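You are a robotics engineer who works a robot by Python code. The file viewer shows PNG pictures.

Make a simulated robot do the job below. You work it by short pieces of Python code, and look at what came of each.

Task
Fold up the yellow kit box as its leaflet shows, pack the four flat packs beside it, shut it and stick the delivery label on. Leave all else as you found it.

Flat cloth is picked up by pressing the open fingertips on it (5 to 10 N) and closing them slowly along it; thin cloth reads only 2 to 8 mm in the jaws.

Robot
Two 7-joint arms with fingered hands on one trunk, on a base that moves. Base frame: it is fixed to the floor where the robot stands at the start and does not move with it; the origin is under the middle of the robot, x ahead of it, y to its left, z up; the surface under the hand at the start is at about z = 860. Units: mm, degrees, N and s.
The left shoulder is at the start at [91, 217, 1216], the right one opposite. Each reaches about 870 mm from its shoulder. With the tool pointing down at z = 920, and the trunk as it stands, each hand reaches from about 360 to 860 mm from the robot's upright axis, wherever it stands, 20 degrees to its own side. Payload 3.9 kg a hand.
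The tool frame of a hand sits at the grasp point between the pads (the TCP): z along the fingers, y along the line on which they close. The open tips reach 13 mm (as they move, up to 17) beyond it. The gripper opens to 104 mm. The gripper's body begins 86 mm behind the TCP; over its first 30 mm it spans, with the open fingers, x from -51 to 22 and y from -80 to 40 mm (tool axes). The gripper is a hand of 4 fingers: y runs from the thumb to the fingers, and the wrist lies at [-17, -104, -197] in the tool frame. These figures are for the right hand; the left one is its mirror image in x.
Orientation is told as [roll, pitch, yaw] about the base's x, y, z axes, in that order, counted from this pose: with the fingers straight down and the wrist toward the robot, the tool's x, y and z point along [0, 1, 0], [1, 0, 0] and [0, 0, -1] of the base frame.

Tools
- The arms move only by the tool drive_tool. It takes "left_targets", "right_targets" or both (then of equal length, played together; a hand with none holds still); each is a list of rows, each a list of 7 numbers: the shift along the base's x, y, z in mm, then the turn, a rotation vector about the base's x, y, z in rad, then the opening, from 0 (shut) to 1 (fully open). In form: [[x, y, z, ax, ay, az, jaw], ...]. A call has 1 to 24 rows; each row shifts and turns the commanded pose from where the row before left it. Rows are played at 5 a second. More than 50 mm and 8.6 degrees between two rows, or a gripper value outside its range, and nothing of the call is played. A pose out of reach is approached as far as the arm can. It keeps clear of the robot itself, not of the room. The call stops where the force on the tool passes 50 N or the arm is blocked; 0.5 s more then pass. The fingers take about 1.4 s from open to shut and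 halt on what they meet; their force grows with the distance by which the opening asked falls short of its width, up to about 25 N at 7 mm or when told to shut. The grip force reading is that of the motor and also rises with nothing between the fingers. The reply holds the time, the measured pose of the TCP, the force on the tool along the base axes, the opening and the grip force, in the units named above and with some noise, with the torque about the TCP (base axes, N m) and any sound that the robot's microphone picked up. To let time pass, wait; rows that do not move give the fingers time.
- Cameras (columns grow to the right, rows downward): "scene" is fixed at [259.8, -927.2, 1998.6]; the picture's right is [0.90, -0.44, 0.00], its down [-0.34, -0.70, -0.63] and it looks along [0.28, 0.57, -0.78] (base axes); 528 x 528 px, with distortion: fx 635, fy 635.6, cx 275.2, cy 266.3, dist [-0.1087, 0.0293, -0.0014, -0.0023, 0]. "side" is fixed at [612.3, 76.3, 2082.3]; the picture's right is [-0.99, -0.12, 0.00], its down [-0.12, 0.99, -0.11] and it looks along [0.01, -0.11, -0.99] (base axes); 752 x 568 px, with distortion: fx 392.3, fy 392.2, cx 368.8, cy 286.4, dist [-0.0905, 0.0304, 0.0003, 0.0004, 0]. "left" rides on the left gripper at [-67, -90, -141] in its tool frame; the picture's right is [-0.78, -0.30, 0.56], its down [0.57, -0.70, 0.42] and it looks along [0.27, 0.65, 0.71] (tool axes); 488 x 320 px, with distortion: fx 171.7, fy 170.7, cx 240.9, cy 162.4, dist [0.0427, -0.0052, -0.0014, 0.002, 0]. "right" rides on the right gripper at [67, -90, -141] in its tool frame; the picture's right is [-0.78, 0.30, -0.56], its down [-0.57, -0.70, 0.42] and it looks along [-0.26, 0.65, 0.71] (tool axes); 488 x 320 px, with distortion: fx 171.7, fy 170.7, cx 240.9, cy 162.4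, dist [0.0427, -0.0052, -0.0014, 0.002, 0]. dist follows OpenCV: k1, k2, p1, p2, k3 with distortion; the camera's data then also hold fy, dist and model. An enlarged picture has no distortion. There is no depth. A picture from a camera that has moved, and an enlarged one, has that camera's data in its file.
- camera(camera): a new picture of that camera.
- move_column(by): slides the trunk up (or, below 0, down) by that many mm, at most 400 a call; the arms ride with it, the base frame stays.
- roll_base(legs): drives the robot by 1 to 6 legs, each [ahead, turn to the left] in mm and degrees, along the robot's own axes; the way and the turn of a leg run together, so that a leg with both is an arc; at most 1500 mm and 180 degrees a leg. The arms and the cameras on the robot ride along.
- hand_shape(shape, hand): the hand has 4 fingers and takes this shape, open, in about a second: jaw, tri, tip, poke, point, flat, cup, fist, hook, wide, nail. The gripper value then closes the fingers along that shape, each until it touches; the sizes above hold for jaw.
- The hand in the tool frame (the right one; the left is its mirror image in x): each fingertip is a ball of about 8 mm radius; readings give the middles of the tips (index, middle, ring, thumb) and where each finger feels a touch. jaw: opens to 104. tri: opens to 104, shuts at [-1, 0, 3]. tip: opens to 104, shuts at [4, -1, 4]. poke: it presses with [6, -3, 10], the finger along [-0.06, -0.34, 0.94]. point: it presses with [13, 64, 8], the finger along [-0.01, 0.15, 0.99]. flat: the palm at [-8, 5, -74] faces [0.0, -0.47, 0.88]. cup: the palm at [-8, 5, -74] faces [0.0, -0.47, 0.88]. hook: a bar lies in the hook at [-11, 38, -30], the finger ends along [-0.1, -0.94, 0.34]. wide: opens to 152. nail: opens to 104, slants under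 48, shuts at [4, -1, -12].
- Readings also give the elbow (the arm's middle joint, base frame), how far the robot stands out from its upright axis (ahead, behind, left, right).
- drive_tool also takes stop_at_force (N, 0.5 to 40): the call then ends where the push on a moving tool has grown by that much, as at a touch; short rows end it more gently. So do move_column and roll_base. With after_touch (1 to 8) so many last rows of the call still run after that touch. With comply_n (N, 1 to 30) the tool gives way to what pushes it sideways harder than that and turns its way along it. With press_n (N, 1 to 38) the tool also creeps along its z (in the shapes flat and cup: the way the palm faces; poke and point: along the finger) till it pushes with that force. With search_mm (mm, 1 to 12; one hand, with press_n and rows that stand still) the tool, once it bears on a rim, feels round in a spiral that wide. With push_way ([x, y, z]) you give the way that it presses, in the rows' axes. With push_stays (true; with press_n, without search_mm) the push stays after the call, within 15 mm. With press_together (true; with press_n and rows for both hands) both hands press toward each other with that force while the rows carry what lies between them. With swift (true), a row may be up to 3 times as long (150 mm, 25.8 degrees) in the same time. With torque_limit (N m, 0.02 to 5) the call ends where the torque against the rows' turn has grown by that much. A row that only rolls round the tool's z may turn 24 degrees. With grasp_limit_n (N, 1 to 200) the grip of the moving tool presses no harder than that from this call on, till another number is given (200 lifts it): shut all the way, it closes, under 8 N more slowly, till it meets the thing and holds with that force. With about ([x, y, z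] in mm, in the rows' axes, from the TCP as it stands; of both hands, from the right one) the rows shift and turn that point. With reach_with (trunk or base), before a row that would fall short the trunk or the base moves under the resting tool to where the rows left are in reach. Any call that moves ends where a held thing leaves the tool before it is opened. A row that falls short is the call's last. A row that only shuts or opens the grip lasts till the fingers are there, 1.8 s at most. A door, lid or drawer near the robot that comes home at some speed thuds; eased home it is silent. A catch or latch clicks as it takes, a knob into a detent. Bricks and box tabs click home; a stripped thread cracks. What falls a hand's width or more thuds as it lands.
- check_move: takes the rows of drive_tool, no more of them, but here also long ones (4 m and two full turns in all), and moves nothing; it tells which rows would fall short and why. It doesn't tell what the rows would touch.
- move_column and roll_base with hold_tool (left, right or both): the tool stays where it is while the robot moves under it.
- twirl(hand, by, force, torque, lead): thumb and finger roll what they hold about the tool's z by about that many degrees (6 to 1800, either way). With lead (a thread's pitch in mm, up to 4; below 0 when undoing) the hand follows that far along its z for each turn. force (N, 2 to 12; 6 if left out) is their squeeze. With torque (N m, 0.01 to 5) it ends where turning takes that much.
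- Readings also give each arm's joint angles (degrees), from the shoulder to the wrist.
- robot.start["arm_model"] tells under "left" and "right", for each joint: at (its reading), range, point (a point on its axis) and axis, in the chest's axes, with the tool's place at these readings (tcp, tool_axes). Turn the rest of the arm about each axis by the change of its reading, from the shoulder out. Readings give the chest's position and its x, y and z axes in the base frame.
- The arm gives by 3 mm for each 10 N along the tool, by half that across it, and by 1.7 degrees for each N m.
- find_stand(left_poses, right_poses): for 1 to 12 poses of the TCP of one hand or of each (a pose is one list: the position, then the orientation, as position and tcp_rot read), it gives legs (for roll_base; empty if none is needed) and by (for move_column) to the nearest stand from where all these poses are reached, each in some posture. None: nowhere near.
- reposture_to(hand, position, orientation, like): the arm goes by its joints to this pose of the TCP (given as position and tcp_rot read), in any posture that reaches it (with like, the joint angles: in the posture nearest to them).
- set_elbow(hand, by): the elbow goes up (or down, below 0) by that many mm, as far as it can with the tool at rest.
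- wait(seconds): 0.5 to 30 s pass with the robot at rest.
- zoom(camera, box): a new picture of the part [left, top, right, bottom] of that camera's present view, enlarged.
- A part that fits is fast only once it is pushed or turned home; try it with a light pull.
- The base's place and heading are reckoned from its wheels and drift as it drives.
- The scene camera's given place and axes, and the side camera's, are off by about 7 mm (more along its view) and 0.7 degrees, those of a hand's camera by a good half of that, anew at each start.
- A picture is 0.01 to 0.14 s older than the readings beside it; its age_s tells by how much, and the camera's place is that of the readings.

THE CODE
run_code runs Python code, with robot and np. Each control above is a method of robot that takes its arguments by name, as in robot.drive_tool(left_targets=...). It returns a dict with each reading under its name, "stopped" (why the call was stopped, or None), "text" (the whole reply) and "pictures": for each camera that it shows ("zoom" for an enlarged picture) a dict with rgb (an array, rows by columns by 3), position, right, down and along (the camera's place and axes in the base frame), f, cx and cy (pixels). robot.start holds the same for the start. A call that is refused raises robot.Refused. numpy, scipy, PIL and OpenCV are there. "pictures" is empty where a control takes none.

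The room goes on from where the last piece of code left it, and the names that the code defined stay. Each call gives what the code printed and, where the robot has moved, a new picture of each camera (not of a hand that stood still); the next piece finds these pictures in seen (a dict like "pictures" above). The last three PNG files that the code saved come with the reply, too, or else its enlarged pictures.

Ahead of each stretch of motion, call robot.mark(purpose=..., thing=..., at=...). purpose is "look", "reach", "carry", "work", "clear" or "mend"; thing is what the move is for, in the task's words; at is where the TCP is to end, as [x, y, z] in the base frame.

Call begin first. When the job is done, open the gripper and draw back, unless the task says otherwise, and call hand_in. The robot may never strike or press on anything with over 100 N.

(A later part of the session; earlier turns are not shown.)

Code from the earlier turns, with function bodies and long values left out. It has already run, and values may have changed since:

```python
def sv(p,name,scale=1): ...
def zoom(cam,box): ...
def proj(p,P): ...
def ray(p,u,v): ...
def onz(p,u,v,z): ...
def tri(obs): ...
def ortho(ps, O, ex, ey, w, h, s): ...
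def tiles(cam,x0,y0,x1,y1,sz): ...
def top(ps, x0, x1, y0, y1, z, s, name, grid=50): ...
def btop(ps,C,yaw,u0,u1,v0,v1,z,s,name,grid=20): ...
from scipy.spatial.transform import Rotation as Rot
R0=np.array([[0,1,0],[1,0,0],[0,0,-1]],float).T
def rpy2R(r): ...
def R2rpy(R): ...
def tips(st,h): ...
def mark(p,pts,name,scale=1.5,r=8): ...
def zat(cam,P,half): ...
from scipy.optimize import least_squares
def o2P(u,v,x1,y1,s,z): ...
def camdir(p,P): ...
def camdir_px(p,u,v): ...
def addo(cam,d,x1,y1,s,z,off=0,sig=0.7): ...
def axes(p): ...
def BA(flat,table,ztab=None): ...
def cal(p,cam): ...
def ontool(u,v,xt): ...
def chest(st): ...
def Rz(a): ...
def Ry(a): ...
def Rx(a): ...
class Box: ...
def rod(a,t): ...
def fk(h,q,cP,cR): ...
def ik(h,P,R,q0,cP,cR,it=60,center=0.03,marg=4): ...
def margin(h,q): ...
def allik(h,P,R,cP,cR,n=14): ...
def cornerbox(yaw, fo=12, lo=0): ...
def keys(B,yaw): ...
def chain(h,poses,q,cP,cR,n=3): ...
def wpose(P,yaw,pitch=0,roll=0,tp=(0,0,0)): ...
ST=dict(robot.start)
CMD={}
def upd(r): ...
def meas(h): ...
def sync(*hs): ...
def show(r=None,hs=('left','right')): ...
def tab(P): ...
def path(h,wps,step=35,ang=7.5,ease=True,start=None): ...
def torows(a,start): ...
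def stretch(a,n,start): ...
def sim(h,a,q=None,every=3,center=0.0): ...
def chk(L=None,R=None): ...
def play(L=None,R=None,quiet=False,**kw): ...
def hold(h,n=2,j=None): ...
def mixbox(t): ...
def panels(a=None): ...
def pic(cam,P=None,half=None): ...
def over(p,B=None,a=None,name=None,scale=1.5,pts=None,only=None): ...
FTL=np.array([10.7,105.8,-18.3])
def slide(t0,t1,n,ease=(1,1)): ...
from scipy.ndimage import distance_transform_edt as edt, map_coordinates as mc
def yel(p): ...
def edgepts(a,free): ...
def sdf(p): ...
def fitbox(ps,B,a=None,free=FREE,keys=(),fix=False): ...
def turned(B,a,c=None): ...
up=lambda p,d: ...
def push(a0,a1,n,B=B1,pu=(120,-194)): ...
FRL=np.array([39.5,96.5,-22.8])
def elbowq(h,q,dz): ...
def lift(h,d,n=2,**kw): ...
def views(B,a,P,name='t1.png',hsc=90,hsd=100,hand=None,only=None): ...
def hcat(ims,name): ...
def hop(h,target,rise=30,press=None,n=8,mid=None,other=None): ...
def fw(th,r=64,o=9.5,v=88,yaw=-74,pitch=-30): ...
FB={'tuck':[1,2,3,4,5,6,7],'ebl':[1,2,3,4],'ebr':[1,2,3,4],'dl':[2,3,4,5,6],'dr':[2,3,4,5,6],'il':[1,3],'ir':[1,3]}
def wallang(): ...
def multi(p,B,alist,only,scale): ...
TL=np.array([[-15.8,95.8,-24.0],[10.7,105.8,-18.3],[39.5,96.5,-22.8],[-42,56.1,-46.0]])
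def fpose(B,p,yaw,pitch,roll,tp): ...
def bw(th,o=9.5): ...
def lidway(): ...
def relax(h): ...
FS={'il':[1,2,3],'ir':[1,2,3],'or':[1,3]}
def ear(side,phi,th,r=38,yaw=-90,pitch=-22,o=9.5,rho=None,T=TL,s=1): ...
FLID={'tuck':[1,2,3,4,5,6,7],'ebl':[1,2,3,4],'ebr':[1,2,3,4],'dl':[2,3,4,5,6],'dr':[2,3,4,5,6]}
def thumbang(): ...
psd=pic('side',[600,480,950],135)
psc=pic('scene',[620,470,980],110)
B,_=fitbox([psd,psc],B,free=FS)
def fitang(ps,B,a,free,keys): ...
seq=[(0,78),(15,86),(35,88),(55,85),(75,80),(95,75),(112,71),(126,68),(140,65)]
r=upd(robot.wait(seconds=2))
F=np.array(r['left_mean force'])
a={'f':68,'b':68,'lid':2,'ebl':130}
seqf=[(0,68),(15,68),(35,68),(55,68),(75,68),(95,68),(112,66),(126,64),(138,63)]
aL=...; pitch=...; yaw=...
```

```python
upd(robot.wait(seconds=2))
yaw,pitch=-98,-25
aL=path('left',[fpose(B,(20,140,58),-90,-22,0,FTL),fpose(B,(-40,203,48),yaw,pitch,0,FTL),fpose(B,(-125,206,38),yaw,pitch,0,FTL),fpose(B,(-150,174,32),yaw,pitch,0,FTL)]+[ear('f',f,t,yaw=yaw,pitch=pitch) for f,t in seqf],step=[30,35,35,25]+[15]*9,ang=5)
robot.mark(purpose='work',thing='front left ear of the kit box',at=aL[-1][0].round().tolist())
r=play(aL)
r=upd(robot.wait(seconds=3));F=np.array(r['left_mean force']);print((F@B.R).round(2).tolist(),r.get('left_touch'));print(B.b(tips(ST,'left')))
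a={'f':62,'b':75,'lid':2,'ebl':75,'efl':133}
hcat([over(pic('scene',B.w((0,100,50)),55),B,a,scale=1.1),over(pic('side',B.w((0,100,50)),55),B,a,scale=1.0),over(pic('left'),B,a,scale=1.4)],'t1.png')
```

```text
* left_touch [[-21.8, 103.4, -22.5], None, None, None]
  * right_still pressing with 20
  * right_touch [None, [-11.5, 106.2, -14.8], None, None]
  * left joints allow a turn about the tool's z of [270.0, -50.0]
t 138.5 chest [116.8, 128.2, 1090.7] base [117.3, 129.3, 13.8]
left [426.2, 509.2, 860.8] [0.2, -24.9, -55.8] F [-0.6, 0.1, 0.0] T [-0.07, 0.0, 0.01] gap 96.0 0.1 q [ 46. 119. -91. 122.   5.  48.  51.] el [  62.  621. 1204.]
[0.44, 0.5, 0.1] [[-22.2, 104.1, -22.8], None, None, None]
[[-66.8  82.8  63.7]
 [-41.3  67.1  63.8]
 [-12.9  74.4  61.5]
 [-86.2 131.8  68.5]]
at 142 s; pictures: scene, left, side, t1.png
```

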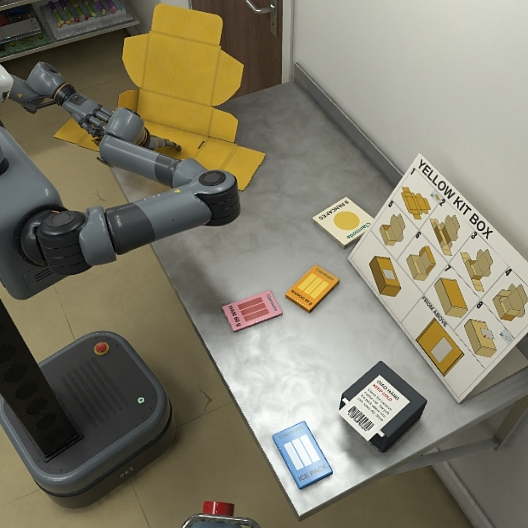

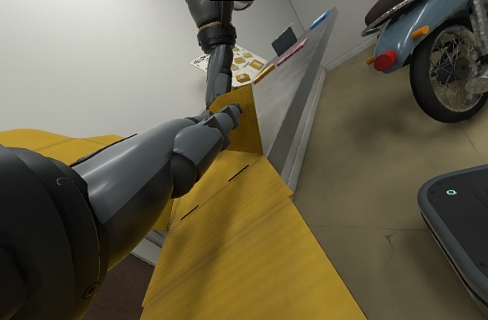

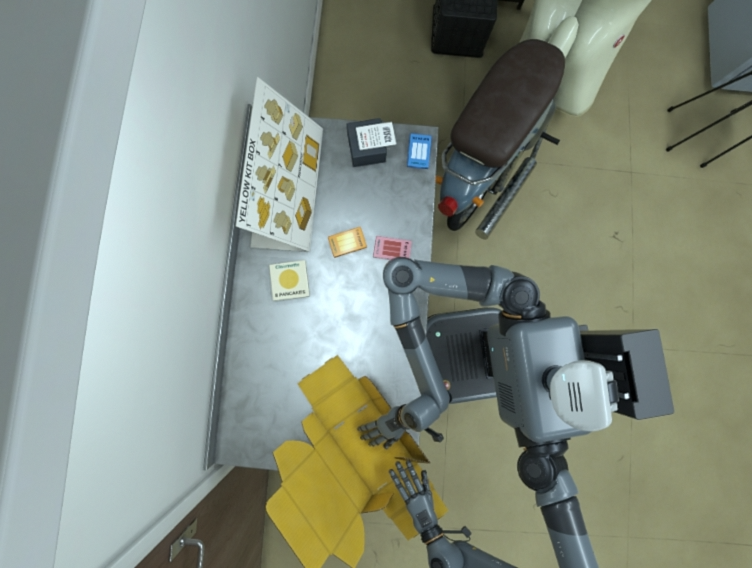

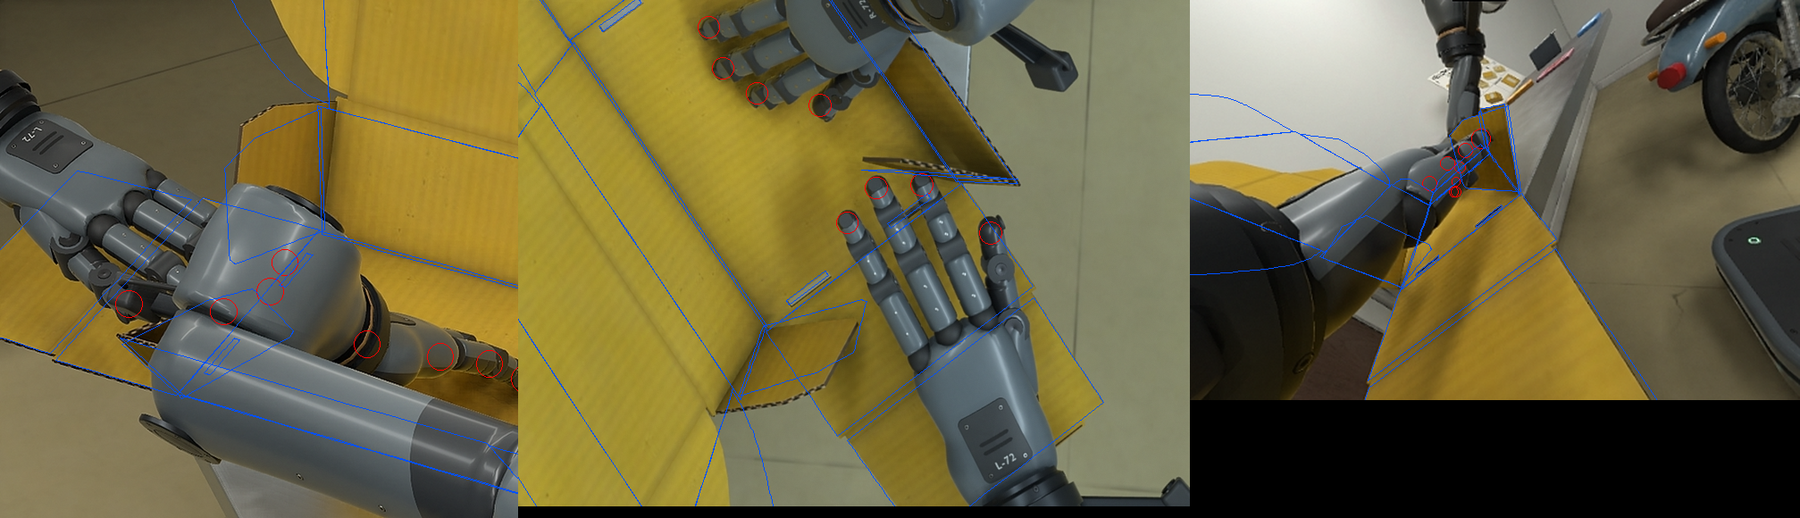

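```python
FL2={'tuck':[1,2,3,4,5,6,7],'ebr':[1,2,3,4],'dl':[3,4,5,6],'dr':[2,3,4,5,6]}
a={'f':62,'b':63,'lid':2,'ebl':70,'efl':135}
a=fitang([pic('side',[600,480,950],135),pic('scene',[620,470,980],110)],B,a,FL2,('b','lid'))
upd(robot.wait(seconds=4))
psd,psc=pic('side',[600,480,950],135),pic('scene',[620,470,980],110)
a=fitang([psd,psc],B,a,FL2,('b','lid'))
al=[{**a,'ebl':e} for e in(60,70,80)]
hcat([multi(pic('scene',B.w((70,130,50)),44),B,al,('ebl',),1.1),multi(pic('side',B.w((70,130,50)),47),B,al,('ebl',),1.1)],'t1.png')
```

```text
angles {'b': 58.5, 'lid': 0.1}
angles {'b': 58.5, 'lid': 0.1}
at 146 s; pictures: scene, left, side, t1.png
```

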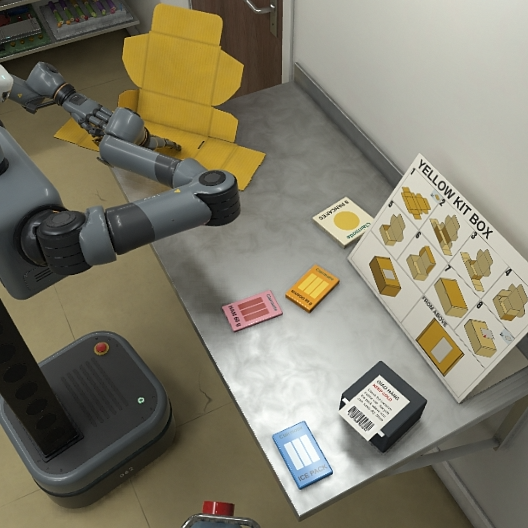

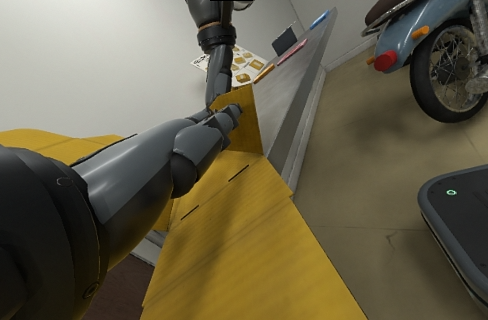

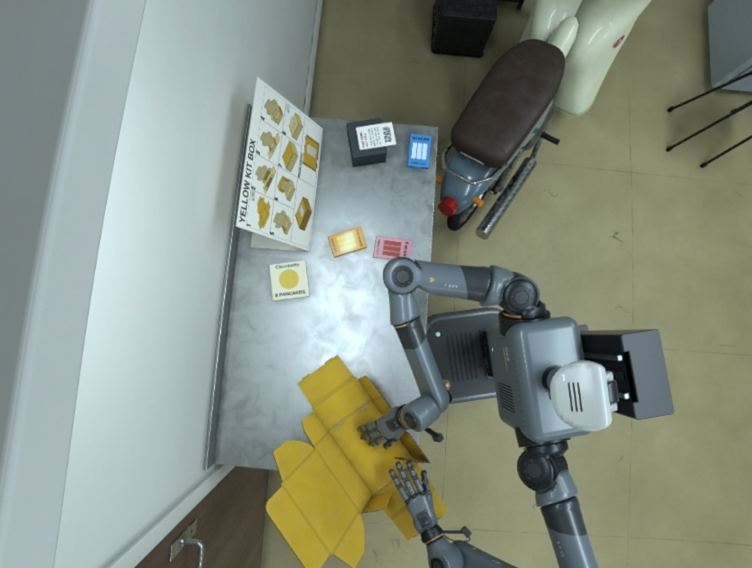

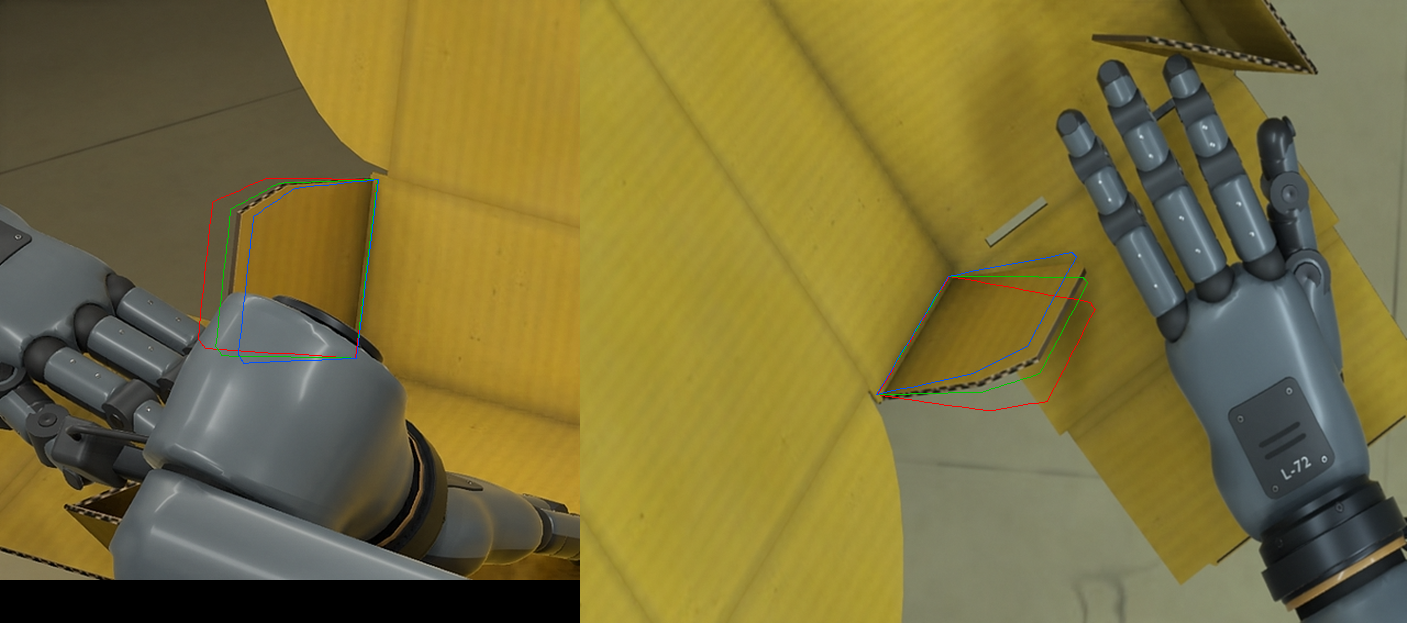

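```python
sync('right');P,R=CMD['right'];tp=np.array(ST['right_fingertips'][1]);tipw=P+R@tp
ax=B.R@[0,1,0]
aR=[]
for d in (3,8,13,18,21):
    Rn=Rot.from_rotvec(ax*np.radians(d)).as_matrix()@R;aR.append((tipw-Rn@tp,Rn,1.0))
sim('right',aR,every=4)
robot.mark(purpose='work',thing='base of the kit box',at=aR[-1][0].round().tolist())
play(None,aR,press_n=20,push_way=[0,0,-1],push_stays=True)
print(B.b(tips(ST,'right')))
def fw(th,r=62,o=9.5,v=92,yaw=-88,pitch=-25):
    t=np.radians(th);return B.pose((-82-r*np.cos(t)-o*np.sin(t),v,1.5+r*np.sin(t)-o*np.cos(t)),yaw,pitch,tp=FRL)
aL=path('left',[fpose(B,(-62,125,58),-96,-25,0,FTL),fpose(B,(-125,148,50),-94,-25,0,FTL),fpose(B,(-165,118,46),-90,-25,0,FTL),fw(56),fw(75),fw(94)],step=[28,30,28,22,14,12],ang=5)
sim('left',aL,every=3)
robot.mark(purpose='work',thing='front wall of the kit box',at=aL[-1][0].round().tolist())
r=play(aL)
r=upd(robot.wait(seconds=3));F=np.array(r['left_mean force']);print((F@B.R).round(2).tolist(),r.get('left_touch'));print(B.b(tips(ST,'left')))
a={'f':90,'b':58.5,'lid':0,'ebl':74,'efl':80}
hcat([over(pic('scene',B.w((0,100,50)),55),B,a,scale=1.1),over(pic('side',B.w((0,100,50)),55),B,a,scale=1.0),over(pic('right'),B,a,scale=1.4)],'t1.png')
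```

```text
r 0 [505. 329. 868.] [ 86.  38. -83. 124.  60. -75.  81.] e 0 el [ 547.  -68. 1114.] wr [ 469.  274. 1082.]
  r 4 [509. 333. 901.] [ 91.  31. -76. 108.  87. -84.  67.] e 0 el [ 544.  -28. 1134.] wr [ 524.  324. 1124.]
  dev right [ 2.2  0.6 -4.6] 3.4
  * left_touch [[-22.0, 103.9, -23.9], None, None, None]
  * right_still pressing with 20
  * right_touch [None, [-10.0, 110.6, -15.7], None, None]
  * right joints allow a turn about the tool's z of [80.0, -120.0]
t 147.0 chest [112.6, 127.8, 1089.6] base [117.2, 129.3, 13.8]
right [511.5, 333.7, 896.7] [-0.4, 25.9, 41.6] F [-2.3, -4.5, 37.1] T [2.15, -3.14, -0.35] gap 95.9 0.2 q [ 90.  32. -76. 110.  83. -82.  69.] el [ 545.  -34. 1131.]
[[  2.2 -16.6  17.2]
 [  7.4 -43.3   7.6]
 [  3.3 -71.7  17.3]
 [-22.1   8.   55. ]]
  l 0 [414. 520. 861.] [ 46. 120. -92. 120.   6.  51.  50.] e 0 el [  54.  619. 1203.] wr [327. 675. 995.]
  l 3 [335. 528. 852.] [  42.  131. -100.  127.    8.   55.   38.] e 0 el [  20.  586. 1237.] wr [241. 680. 986.]
  l 6 [292. 463. 844.] [  49.  141. -118.  142.    3.   47.   32.] e 0 el [ -21.  548. 1250.] wr [187. 607. 978.]
  l 9 [331. 438. 851.] [  79.  144. -139.  142.  -18.   39.   54.] e 0 el [ -62.  547. 1185.] wr [219. 577. 984.]
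  l 12 [351. 458. 862.] [  81.  141. -135.  138.  -16.   40.   58.] e 0 el [ -50.  560. 1182.] wr [240. 598. 996.]
  * left_touch [None, None, [44.7, 95.5, -21.7], None]
  * right_still pressing with 20
  * right_touch [None, [-11.1, 111.9, -16.4], None, None]
  * left joints allow a turn about the tool's z of [180.0, -10.0]
t 150.1 chest [115.6, 128.2, 1090.3] base [117.3, 129.3, 13.8]
left [351.5, 458.6, 860.1] [0.4, -24.7, -46.2] F [-1.2, -1.6, -1.0] T [0.06, 0.02, -0.08] gap 95.9 0.0 q [  73.  139. -128.  140.   -9.   39.   51.] el [ -34.  561. 1200.]
[-0.76, 0.08, -0.06] [None, None, [46.3, 96.3, -23.4], None]
[[-143.3   91.5   63.1]
 [-115.9   80.4   63.1]
 [ -88.5   92.6   63.1]
 [-171.   136.6   67.6]]
at 153 s; pictures: scene, right, left, side, t1.png
```

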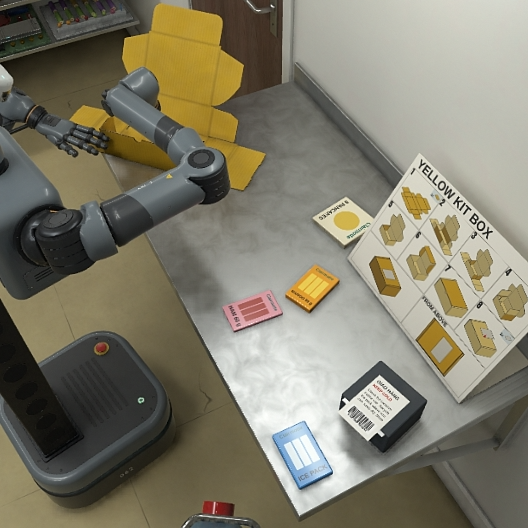

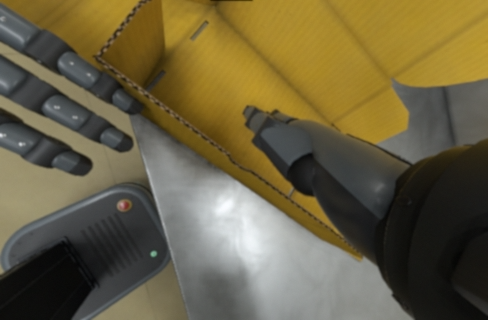

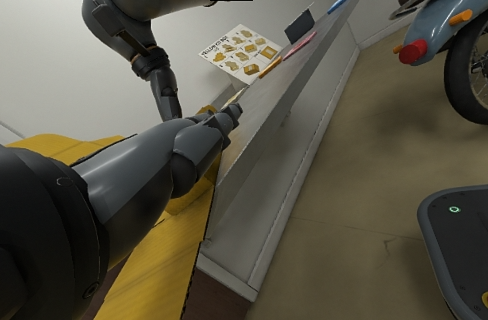

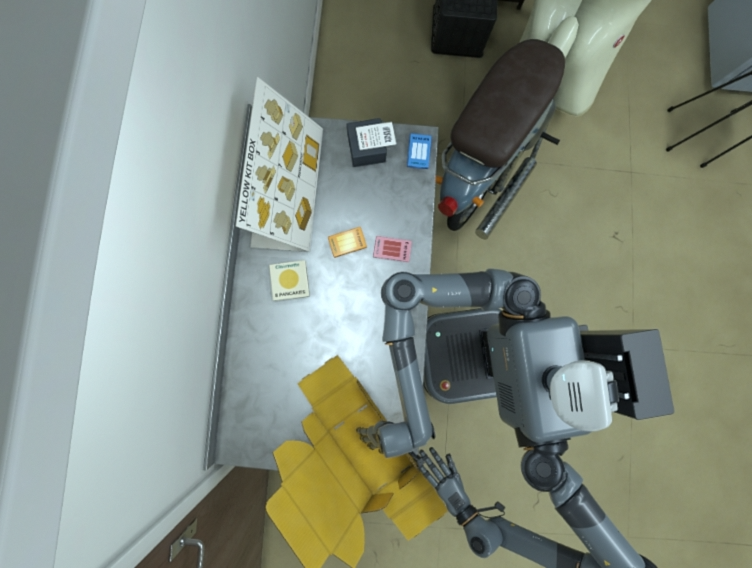

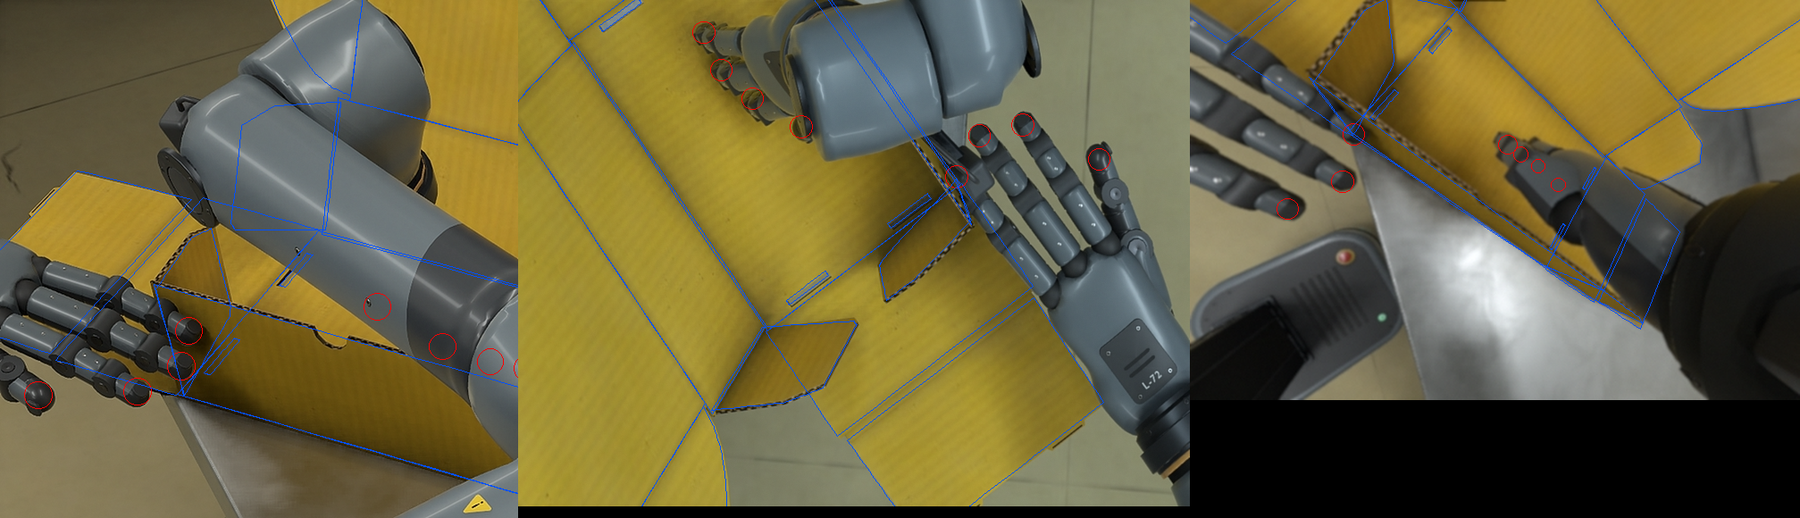

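```python
def bw2(th,o=9.5,rt=68,v=42,pitch=-28):
    t=np.radians(th);er=np.array([np.cos(t),0,np.sin(t)]);eo=np.array([np.sin(t),0,-np.cos(t)])
    Rb=Rz(-90)@Ry(pitch)@R0;p=TL@Rb.T
    O=np.array([82,0,1.5])+er*(rt-p[3]@er)+eo*(o-(p@eo).min());O[1]=v-p[1][1]
    return B.w(O),B.R@Rb
aL=path('left',[fpose(B,(-138,125,56),-92,-25,0,FTL),fpose(B,(-90,168,48),-92,-25,0,FTL),fpose(B,(100,172,42),-90,-26,0,FTL),fpose(B,(185,140,40),-90,-28,0,FTL),bw2(48),bw2(70),bw2(93)],step=[28,35,45,38,30,15,12],ang=5)
print(len(aL));sim('left',aL,every=4)
robot.mark(purpose='work',thing='back wall of the kit box',at=aL[-1][0].round().tolist())
r=play(aL)
r=upd(robot.wait(seconds=4));F=np.array(r['left_mean force']);print((F@B.R).round(2).tolist(),r.get('left_touch'),r.get('right_mean force'));print(B.b(tips(ST,'left')))
a={'f':78,'b':91,'lid':0,'ebl':74,'efl':80}
hcat([over(pic('scene',B.w((0,100,50)),65),B,a,scale=1.1),over(pic('side',B.w((0,100,50)),55),B,a,scale=1.0),over(pic('left'),B,a,scale=1.4)],'t1.png')
```

```text
20
  l 0 [333. 462. 859.] [  71.  142. -129.  139.  -10.   43.   50.] e 0 el [ -45.  552. 1206.] wr [224. 603. 993.]
  l 4 [323. 564. 844.] [  73.  134. -129.  118.   -5.   59.   47.] e 0 el [ -16.  582. 1197.] wr [220. 711. 978.]
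  l 8 [455. 674. 838.] [  78.  104. -129.   86.   15.   66.   48.] e 0 el [ 118.  644. 1166.] wr [347. 818. 969.]
  l 12 [575. 682. 834.] [  76.   82. -127.   64.   27.   70.   52.] e 0 el [ 223.  642. 1129.] wr [464. 830. 958.]
  l 16 [591. 619. 854.] [  83.   87. -126.   80.   23.   58.   54.] e 0 el [ 205.  643. 1154.] wr [480. 768. 978.]
  l 19 [571. 602. 862.] [  85.   93. -126.   88.   20.   54.   54.] e 0 el [ 179.  645. 1165.] wr [460. 750. 986.]
  * left_touch [None, None, None, [-49.7, 62.6, -47.8]]
  * right_still pressing with 20
  * right_touch [None, [-9.8, 110.5, -15.7], None, None]
  * left joints allow a turn about the tool's z of [270.0, -50.0]
t 157.6 chest [115.9, 129.5, 1086.4] base [117.3, 129.3, 13.8]
left [571.2, 603.0, 860.2] [-0.1, -27.7, -47.5] F [0.3, 2.3, 0.2] T [-0.12, 0.1, 0.03] gap 95.9 0.0 q [  76.   94. -115.   89.   15.   53.   58.] el [ 167.  650. 1152.]
[2.32, -0.05, -0.08] [None, None, None, [-50.1, 63.3, -47.2]] [1.05, 0.19, 20.43]
[[115.7  54.4  66.8]
 [142.9  42.6  67. ]
 [169.9  53.7  62.3]
 [ 90.9  99.7  69.1]]
at 162 s; pictures: scene, left, side, t1.png
```

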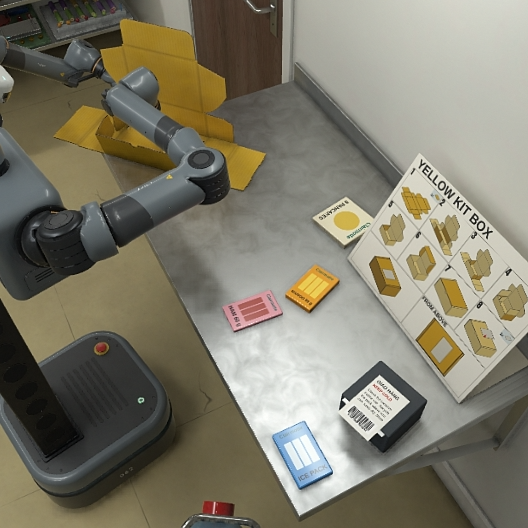

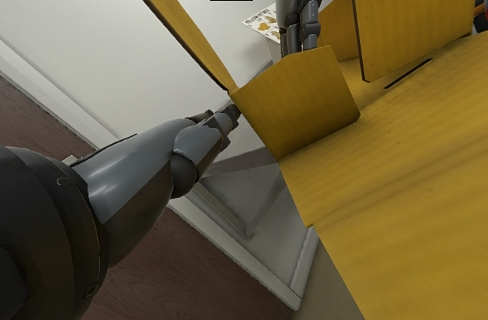

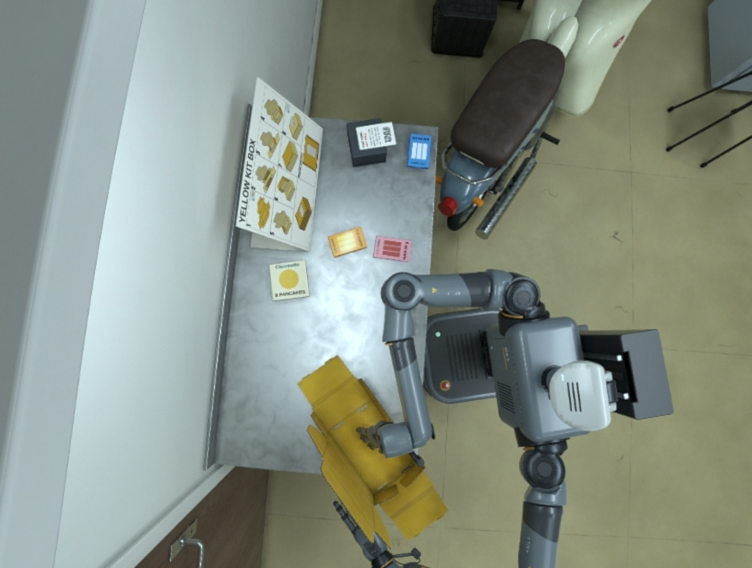

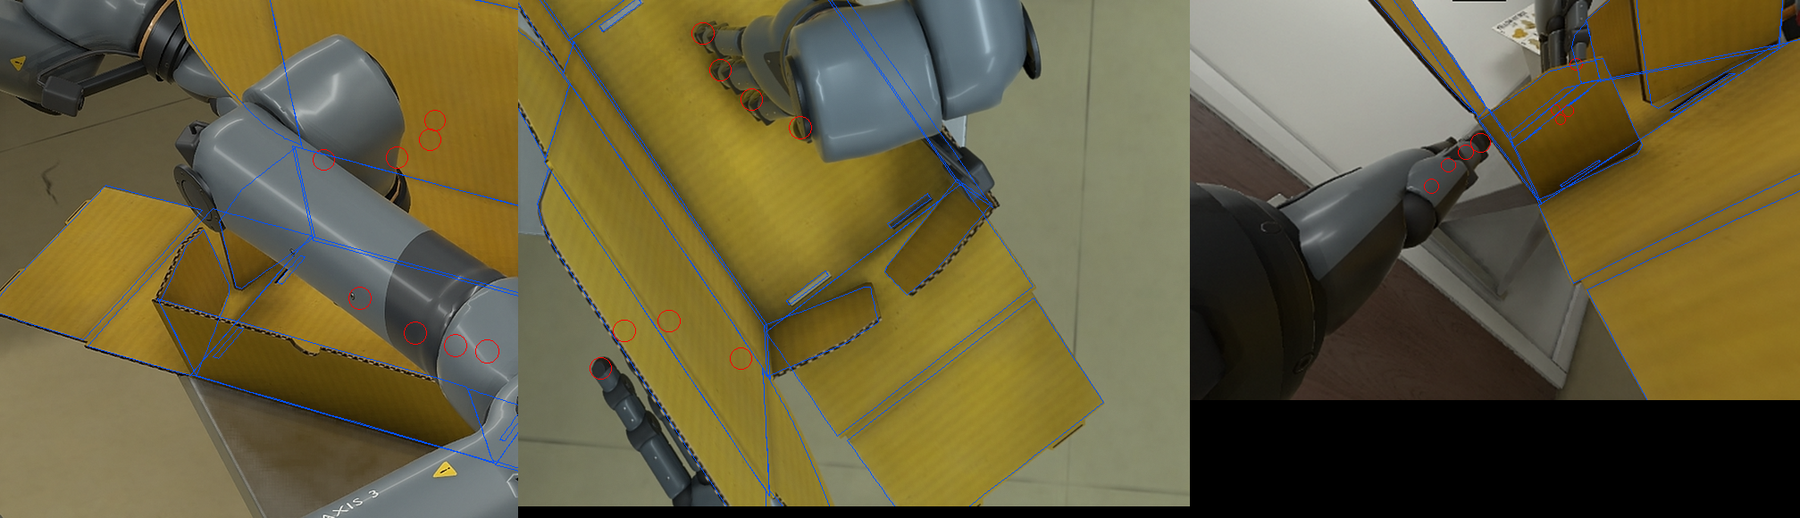

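```python
UL=14
aL=path('left',[bw2(84),bw2(74),bw2(62,v=60),fpose(B,(165,190,45),-90,-30,0,FTL),fpose(B,(140,285,-8),-90,-36,0,FTL),fpose(B,(95,292,-26),-90,-38,0,FTL),fpose(B,(UL,273,-22),-90,-38,0,FTL)],step=[4,4,9,38,38,30,30],ang=5)
print(len(aL));sim('left',aL,every=5)
robot.mark(purpose='reach',thing='left side wall of the kit box',at=aL[-1][0].round().tolist())
r=play(aL);sync('left');print(B.b(tips(ST,'left')))
psd,psc=pic('side',[560,450,930],135),pic('scene',[580,450,960],115)
B,_=fitbox([psd,psc],B,free=FS)
a=fitang([psd,psc],B,{**a,'b':78},FL2,('b','lid'))
hcat([over(psc,B,a,scale=1.2),over(psd,B,a,scale=1.1)],'t1.png')
```

```text
20
  l 0 [573. 603. 862.] [  76.   94. -115.   88.   16.   54.   58.] e 0 el [ 171.  649. 1150.] wr [462. 751. 986.]
  l 5 [588. 616. 857.] [  76.   90. -115.   82.   17.   56.   58.] e 0 el [ 189.  648. 1143.] wr [476. 764. 981.]
  l 10 [530. 695. 842.] [  69.   90. -117.   69.   21.   72.   52.] e 0 el [ 179.  651. 1129.] wr [417. 845. 962.]
  l 15 [394. 763. 759.] [  43.   81. -121.   46.   39.   99.   35.] e 0 el [ 170.  651. 1049.] wr [271. 924. 853.]
  l 19 [331. 678. 757.] [  46.  100. -121.   82.   30.   86.   22.] e 0 el [ 108.  651. 1125.] wr [207. 840. 848.]
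  * right_still pressing with 20
  * right_touch [None, [-9.5, 112.0, -17.6], None, None]
  * left joints allow a turn about the tool's z of [220.0, -100.0]
t 166.0 chest [116.2, 128.5, 1092.6] base [117.3, 129.3, 13.8]
left [330.1, 679.5, 756.1] [0.1, -37.7, -47.7] F [-0.6, -0.1, 0.3] T [0.01, 0.02, 0.0] gap 95.9 0.1 q [  43.   99. -119.   81.   30.   85.   22.] el [ 108.  651. 1127.]
[[-12.8 285.8 -25.7]
 [ 14.4 274.1 -23.1]
 [ 41.4 284.2 -29.5]
 [-37.5 330.8 -31.6]]
fit [559.44, 419.91, 42.41] inliers 0.32
angles {'b': 77.3, 'lid': -0.6}
at 166 s; pictures: scene, left, side, t1.png
```

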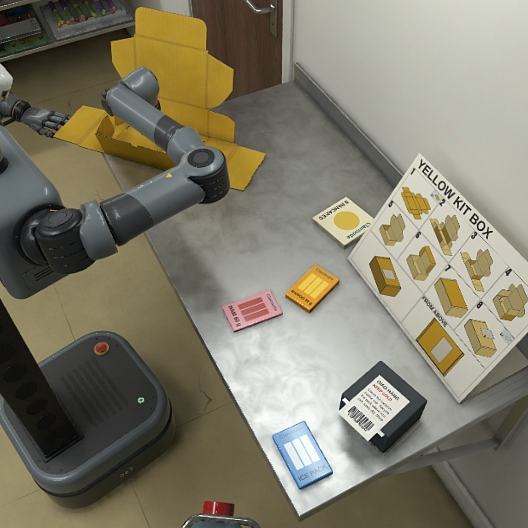

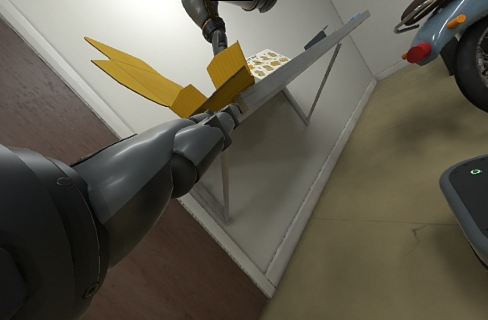

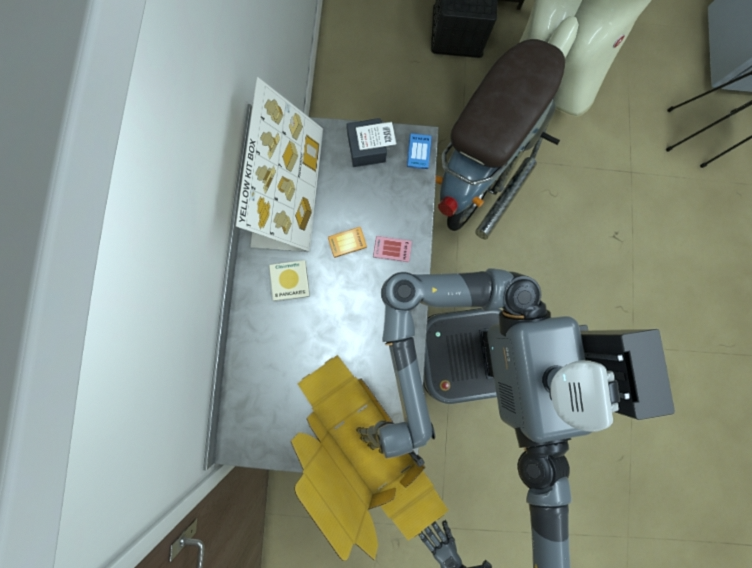

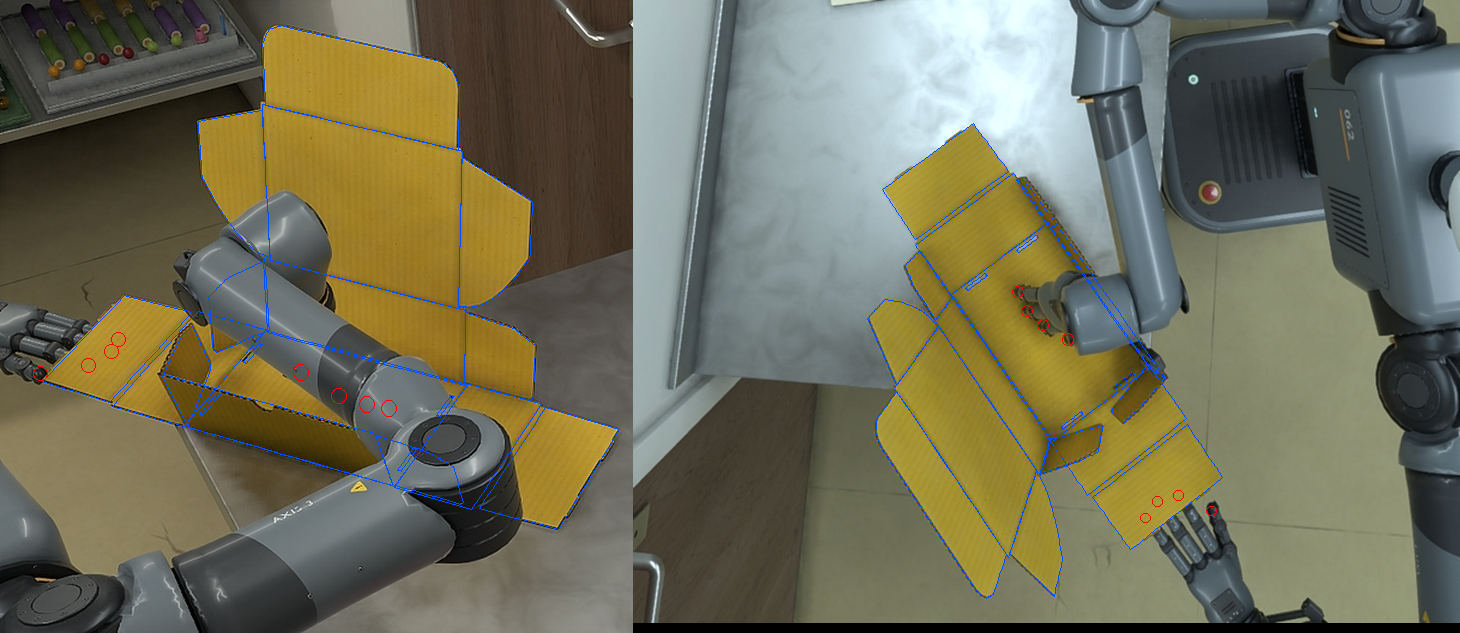

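```python
import inspect
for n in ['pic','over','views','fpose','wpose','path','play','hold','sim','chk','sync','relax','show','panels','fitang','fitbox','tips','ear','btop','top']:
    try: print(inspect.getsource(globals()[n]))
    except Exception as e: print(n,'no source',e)
print(FS, FB, FL2, UL)
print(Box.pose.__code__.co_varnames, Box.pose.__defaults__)
views(B,a,B.w([0,120,40]),'t1.png',hand='left')
```

```text
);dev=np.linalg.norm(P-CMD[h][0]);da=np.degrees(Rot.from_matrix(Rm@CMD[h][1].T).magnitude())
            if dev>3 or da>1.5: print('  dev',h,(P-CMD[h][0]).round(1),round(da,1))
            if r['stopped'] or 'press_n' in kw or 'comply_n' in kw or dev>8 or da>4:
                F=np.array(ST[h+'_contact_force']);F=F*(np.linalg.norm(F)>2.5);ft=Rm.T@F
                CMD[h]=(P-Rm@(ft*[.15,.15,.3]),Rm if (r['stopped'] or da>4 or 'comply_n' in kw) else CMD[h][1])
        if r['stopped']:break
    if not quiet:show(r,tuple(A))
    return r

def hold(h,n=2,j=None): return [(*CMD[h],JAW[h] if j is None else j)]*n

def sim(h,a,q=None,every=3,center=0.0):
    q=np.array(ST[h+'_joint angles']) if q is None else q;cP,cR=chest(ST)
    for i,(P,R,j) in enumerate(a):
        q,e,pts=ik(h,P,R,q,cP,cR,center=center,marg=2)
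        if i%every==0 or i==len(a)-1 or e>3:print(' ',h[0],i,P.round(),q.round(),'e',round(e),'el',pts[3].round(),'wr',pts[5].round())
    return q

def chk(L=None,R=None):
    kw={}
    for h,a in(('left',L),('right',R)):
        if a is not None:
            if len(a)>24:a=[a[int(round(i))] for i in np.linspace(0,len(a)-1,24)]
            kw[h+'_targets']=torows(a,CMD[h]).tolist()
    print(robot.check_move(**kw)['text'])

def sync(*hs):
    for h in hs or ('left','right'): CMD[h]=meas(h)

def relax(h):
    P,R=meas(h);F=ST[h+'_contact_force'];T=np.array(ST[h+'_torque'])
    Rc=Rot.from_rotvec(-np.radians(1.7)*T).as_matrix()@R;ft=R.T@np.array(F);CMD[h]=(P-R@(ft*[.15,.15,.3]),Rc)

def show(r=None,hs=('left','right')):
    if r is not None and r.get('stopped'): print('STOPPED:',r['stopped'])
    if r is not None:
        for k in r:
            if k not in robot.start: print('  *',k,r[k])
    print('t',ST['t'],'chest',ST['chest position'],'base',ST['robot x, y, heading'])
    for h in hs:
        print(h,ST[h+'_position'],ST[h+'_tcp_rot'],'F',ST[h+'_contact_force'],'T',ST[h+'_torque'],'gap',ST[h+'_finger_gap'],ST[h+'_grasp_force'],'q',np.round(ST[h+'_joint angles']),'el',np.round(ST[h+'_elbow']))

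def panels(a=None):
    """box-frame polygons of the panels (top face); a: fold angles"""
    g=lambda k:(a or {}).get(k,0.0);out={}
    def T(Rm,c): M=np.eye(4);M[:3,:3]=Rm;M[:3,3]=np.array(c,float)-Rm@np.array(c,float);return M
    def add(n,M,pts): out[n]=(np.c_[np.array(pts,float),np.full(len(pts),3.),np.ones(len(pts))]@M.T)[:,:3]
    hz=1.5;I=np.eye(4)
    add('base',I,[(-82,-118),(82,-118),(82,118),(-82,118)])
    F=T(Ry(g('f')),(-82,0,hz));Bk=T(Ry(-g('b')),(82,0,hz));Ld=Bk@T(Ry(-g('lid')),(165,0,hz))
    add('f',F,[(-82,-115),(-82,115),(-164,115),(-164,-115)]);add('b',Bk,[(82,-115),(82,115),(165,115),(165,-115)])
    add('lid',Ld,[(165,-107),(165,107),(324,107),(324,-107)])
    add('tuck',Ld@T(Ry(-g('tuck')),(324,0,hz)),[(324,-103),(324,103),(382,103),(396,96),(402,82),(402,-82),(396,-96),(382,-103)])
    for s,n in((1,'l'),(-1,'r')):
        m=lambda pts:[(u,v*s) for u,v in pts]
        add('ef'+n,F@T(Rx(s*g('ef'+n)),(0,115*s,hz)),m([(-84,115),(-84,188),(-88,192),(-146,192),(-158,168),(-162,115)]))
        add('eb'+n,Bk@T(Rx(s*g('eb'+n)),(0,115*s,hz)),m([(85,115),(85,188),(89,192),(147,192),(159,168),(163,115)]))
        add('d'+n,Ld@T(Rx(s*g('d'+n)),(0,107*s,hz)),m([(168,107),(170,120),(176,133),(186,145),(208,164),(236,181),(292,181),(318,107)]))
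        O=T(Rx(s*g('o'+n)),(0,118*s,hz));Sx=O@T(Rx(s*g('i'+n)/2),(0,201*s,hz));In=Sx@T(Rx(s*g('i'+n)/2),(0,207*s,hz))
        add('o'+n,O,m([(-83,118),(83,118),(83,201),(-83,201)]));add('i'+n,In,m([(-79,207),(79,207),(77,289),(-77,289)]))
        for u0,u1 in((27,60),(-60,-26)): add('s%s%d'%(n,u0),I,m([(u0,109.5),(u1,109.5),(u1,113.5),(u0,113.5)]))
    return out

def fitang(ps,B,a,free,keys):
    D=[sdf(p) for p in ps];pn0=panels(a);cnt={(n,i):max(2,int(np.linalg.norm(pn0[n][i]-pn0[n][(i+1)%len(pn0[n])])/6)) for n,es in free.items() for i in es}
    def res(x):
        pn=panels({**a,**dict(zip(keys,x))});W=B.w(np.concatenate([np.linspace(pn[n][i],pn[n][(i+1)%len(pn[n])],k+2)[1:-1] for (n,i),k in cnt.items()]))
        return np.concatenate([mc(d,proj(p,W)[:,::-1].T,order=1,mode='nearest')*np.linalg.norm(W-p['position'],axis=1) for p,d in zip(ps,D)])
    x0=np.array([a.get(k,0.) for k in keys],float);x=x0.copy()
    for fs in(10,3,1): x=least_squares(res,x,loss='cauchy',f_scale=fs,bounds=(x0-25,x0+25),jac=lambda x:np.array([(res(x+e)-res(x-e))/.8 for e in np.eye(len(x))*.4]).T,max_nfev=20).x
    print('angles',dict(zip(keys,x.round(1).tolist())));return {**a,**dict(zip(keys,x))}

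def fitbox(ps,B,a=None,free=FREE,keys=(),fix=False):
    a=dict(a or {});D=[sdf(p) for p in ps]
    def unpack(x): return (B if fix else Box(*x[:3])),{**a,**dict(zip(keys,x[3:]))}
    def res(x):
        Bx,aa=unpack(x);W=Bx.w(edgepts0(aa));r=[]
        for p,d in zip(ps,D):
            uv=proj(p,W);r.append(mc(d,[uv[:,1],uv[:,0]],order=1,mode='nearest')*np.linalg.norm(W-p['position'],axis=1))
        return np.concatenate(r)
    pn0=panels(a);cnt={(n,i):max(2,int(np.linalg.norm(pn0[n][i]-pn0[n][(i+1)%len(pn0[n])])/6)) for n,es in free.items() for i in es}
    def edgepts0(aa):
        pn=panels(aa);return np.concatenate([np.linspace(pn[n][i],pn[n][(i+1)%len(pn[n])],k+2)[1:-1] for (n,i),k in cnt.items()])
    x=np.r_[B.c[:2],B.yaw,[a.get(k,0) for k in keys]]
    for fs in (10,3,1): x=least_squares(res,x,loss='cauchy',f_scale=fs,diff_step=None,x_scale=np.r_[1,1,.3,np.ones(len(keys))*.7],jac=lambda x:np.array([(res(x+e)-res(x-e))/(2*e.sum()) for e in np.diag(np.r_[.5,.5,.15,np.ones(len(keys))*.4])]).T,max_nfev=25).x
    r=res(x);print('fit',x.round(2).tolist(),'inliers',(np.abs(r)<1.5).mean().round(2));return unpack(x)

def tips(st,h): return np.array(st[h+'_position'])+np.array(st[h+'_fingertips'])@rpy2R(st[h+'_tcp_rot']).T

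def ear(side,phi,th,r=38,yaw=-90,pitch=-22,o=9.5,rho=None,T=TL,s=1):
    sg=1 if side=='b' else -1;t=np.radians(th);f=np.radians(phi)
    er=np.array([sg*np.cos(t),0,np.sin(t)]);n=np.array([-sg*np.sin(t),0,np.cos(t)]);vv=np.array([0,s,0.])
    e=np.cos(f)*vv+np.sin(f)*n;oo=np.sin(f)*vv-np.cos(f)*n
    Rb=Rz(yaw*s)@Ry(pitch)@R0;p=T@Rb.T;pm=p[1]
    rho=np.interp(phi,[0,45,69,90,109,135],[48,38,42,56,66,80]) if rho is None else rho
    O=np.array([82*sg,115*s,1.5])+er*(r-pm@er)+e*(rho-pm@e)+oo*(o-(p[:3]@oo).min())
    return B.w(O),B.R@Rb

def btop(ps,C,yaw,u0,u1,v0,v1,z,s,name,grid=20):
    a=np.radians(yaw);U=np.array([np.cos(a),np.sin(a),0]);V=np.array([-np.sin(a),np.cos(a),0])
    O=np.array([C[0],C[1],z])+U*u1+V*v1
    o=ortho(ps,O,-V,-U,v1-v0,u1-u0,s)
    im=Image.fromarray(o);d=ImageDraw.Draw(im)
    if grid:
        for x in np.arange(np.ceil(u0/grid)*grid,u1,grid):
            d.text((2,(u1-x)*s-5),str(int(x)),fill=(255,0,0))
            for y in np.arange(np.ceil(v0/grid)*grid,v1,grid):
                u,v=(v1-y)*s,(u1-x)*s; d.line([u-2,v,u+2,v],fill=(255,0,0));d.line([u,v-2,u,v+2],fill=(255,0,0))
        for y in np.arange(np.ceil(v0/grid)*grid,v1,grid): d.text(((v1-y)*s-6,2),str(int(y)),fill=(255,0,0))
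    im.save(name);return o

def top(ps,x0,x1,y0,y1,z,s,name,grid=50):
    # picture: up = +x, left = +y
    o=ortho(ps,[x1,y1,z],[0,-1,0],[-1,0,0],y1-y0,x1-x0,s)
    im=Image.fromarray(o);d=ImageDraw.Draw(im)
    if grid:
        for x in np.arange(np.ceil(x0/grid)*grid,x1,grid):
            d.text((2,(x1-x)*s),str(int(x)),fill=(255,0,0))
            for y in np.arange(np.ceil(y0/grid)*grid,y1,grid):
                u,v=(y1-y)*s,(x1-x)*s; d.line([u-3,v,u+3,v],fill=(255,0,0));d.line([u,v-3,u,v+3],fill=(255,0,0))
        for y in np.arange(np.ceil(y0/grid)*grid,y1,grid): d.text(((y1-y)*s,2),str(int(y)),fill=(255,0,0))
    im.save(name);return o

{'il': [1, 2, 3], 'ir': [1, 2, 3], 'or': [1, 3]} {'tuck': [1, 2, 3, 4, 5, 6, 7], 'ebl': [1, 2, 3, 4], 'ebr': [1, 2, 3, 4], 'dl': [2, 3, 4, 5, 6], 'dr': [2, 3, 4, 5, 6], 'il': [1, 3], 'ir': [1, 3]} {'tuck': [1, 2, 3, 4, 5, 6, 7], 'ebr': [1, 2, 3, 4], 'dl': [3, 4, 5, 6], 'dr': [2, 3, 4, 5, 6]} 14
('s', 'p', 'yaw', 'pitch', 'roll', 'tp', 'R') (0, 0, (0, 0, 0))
at 166 s; pictures: t1.png
```

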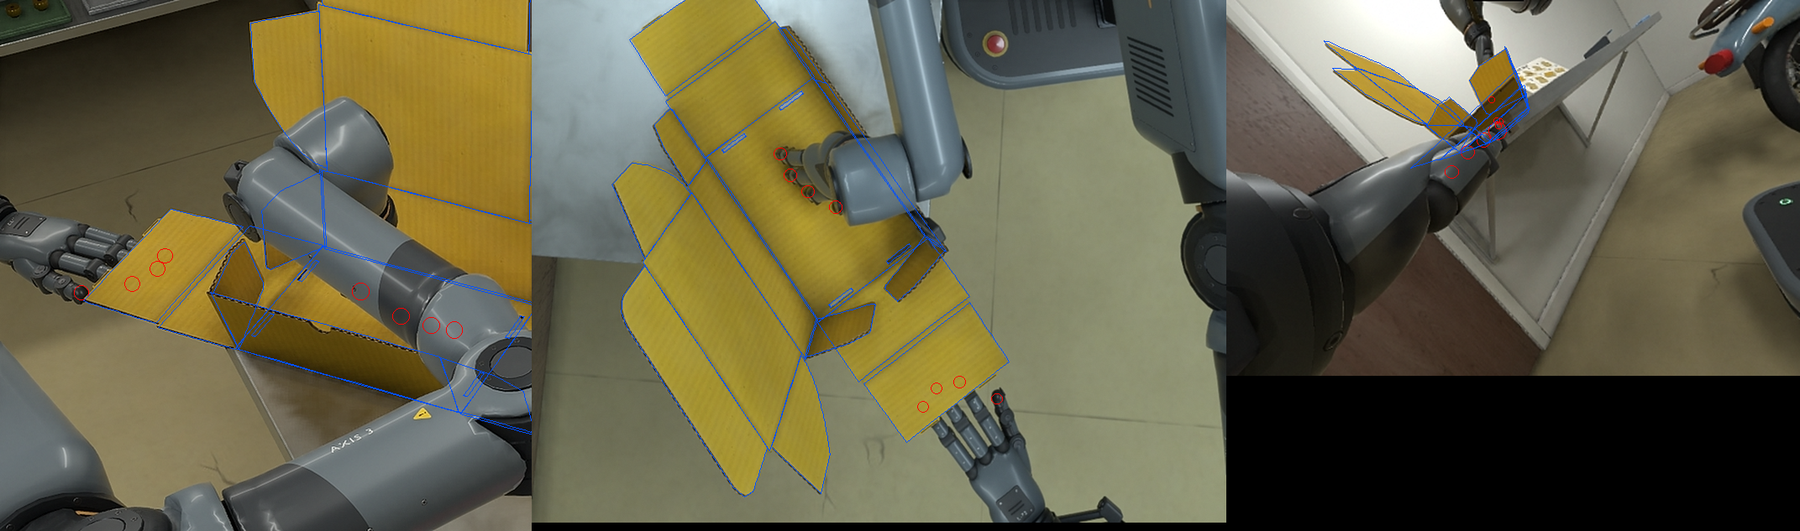

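```python
show()
print(B.b(tips(ST,'left')).round(), B.b(tips(ST,'right')).round(), B.b(CMD['right'][0]).round())
```

```text
t 166.0 chest [116.2, 128.5, 1092.6] base [117.3, 129.3, 13.8]
left [330.1, 679.5, 756.1] [0.1, -37.7, -47.7] F [-0.6, -0.1, 0.3] T [0.01, 0.02, 0.0] gap 95.9 0.1 q [  43.   99. -119.   81.   30.   85.   22.] el [ 108.  651. 1127.]
right [510.6, 333.7, 904.3] [-0.3, 29.2, 42.1] F [0.4, 1.6, 20.9] T [1.32, -1.87, -0.02] gap 95.9 0.0 q [ 90.  31. -75. 108.  86. -84.  66.] el [ 546.  -26. 1129.]
[[-11. 286. -26.]
 [ 16. 274. -23.]
 [ 44. 284. -30.]
 [-35. 331. -32.]] [[  1. -15.  19.]
 [  8. -42.  11.]
 [  2. -71.  19.]
 [-21.   9.  58.]] [-95. -31.  28.]
at 166 s; pictures: none, as the robot has not moved
```

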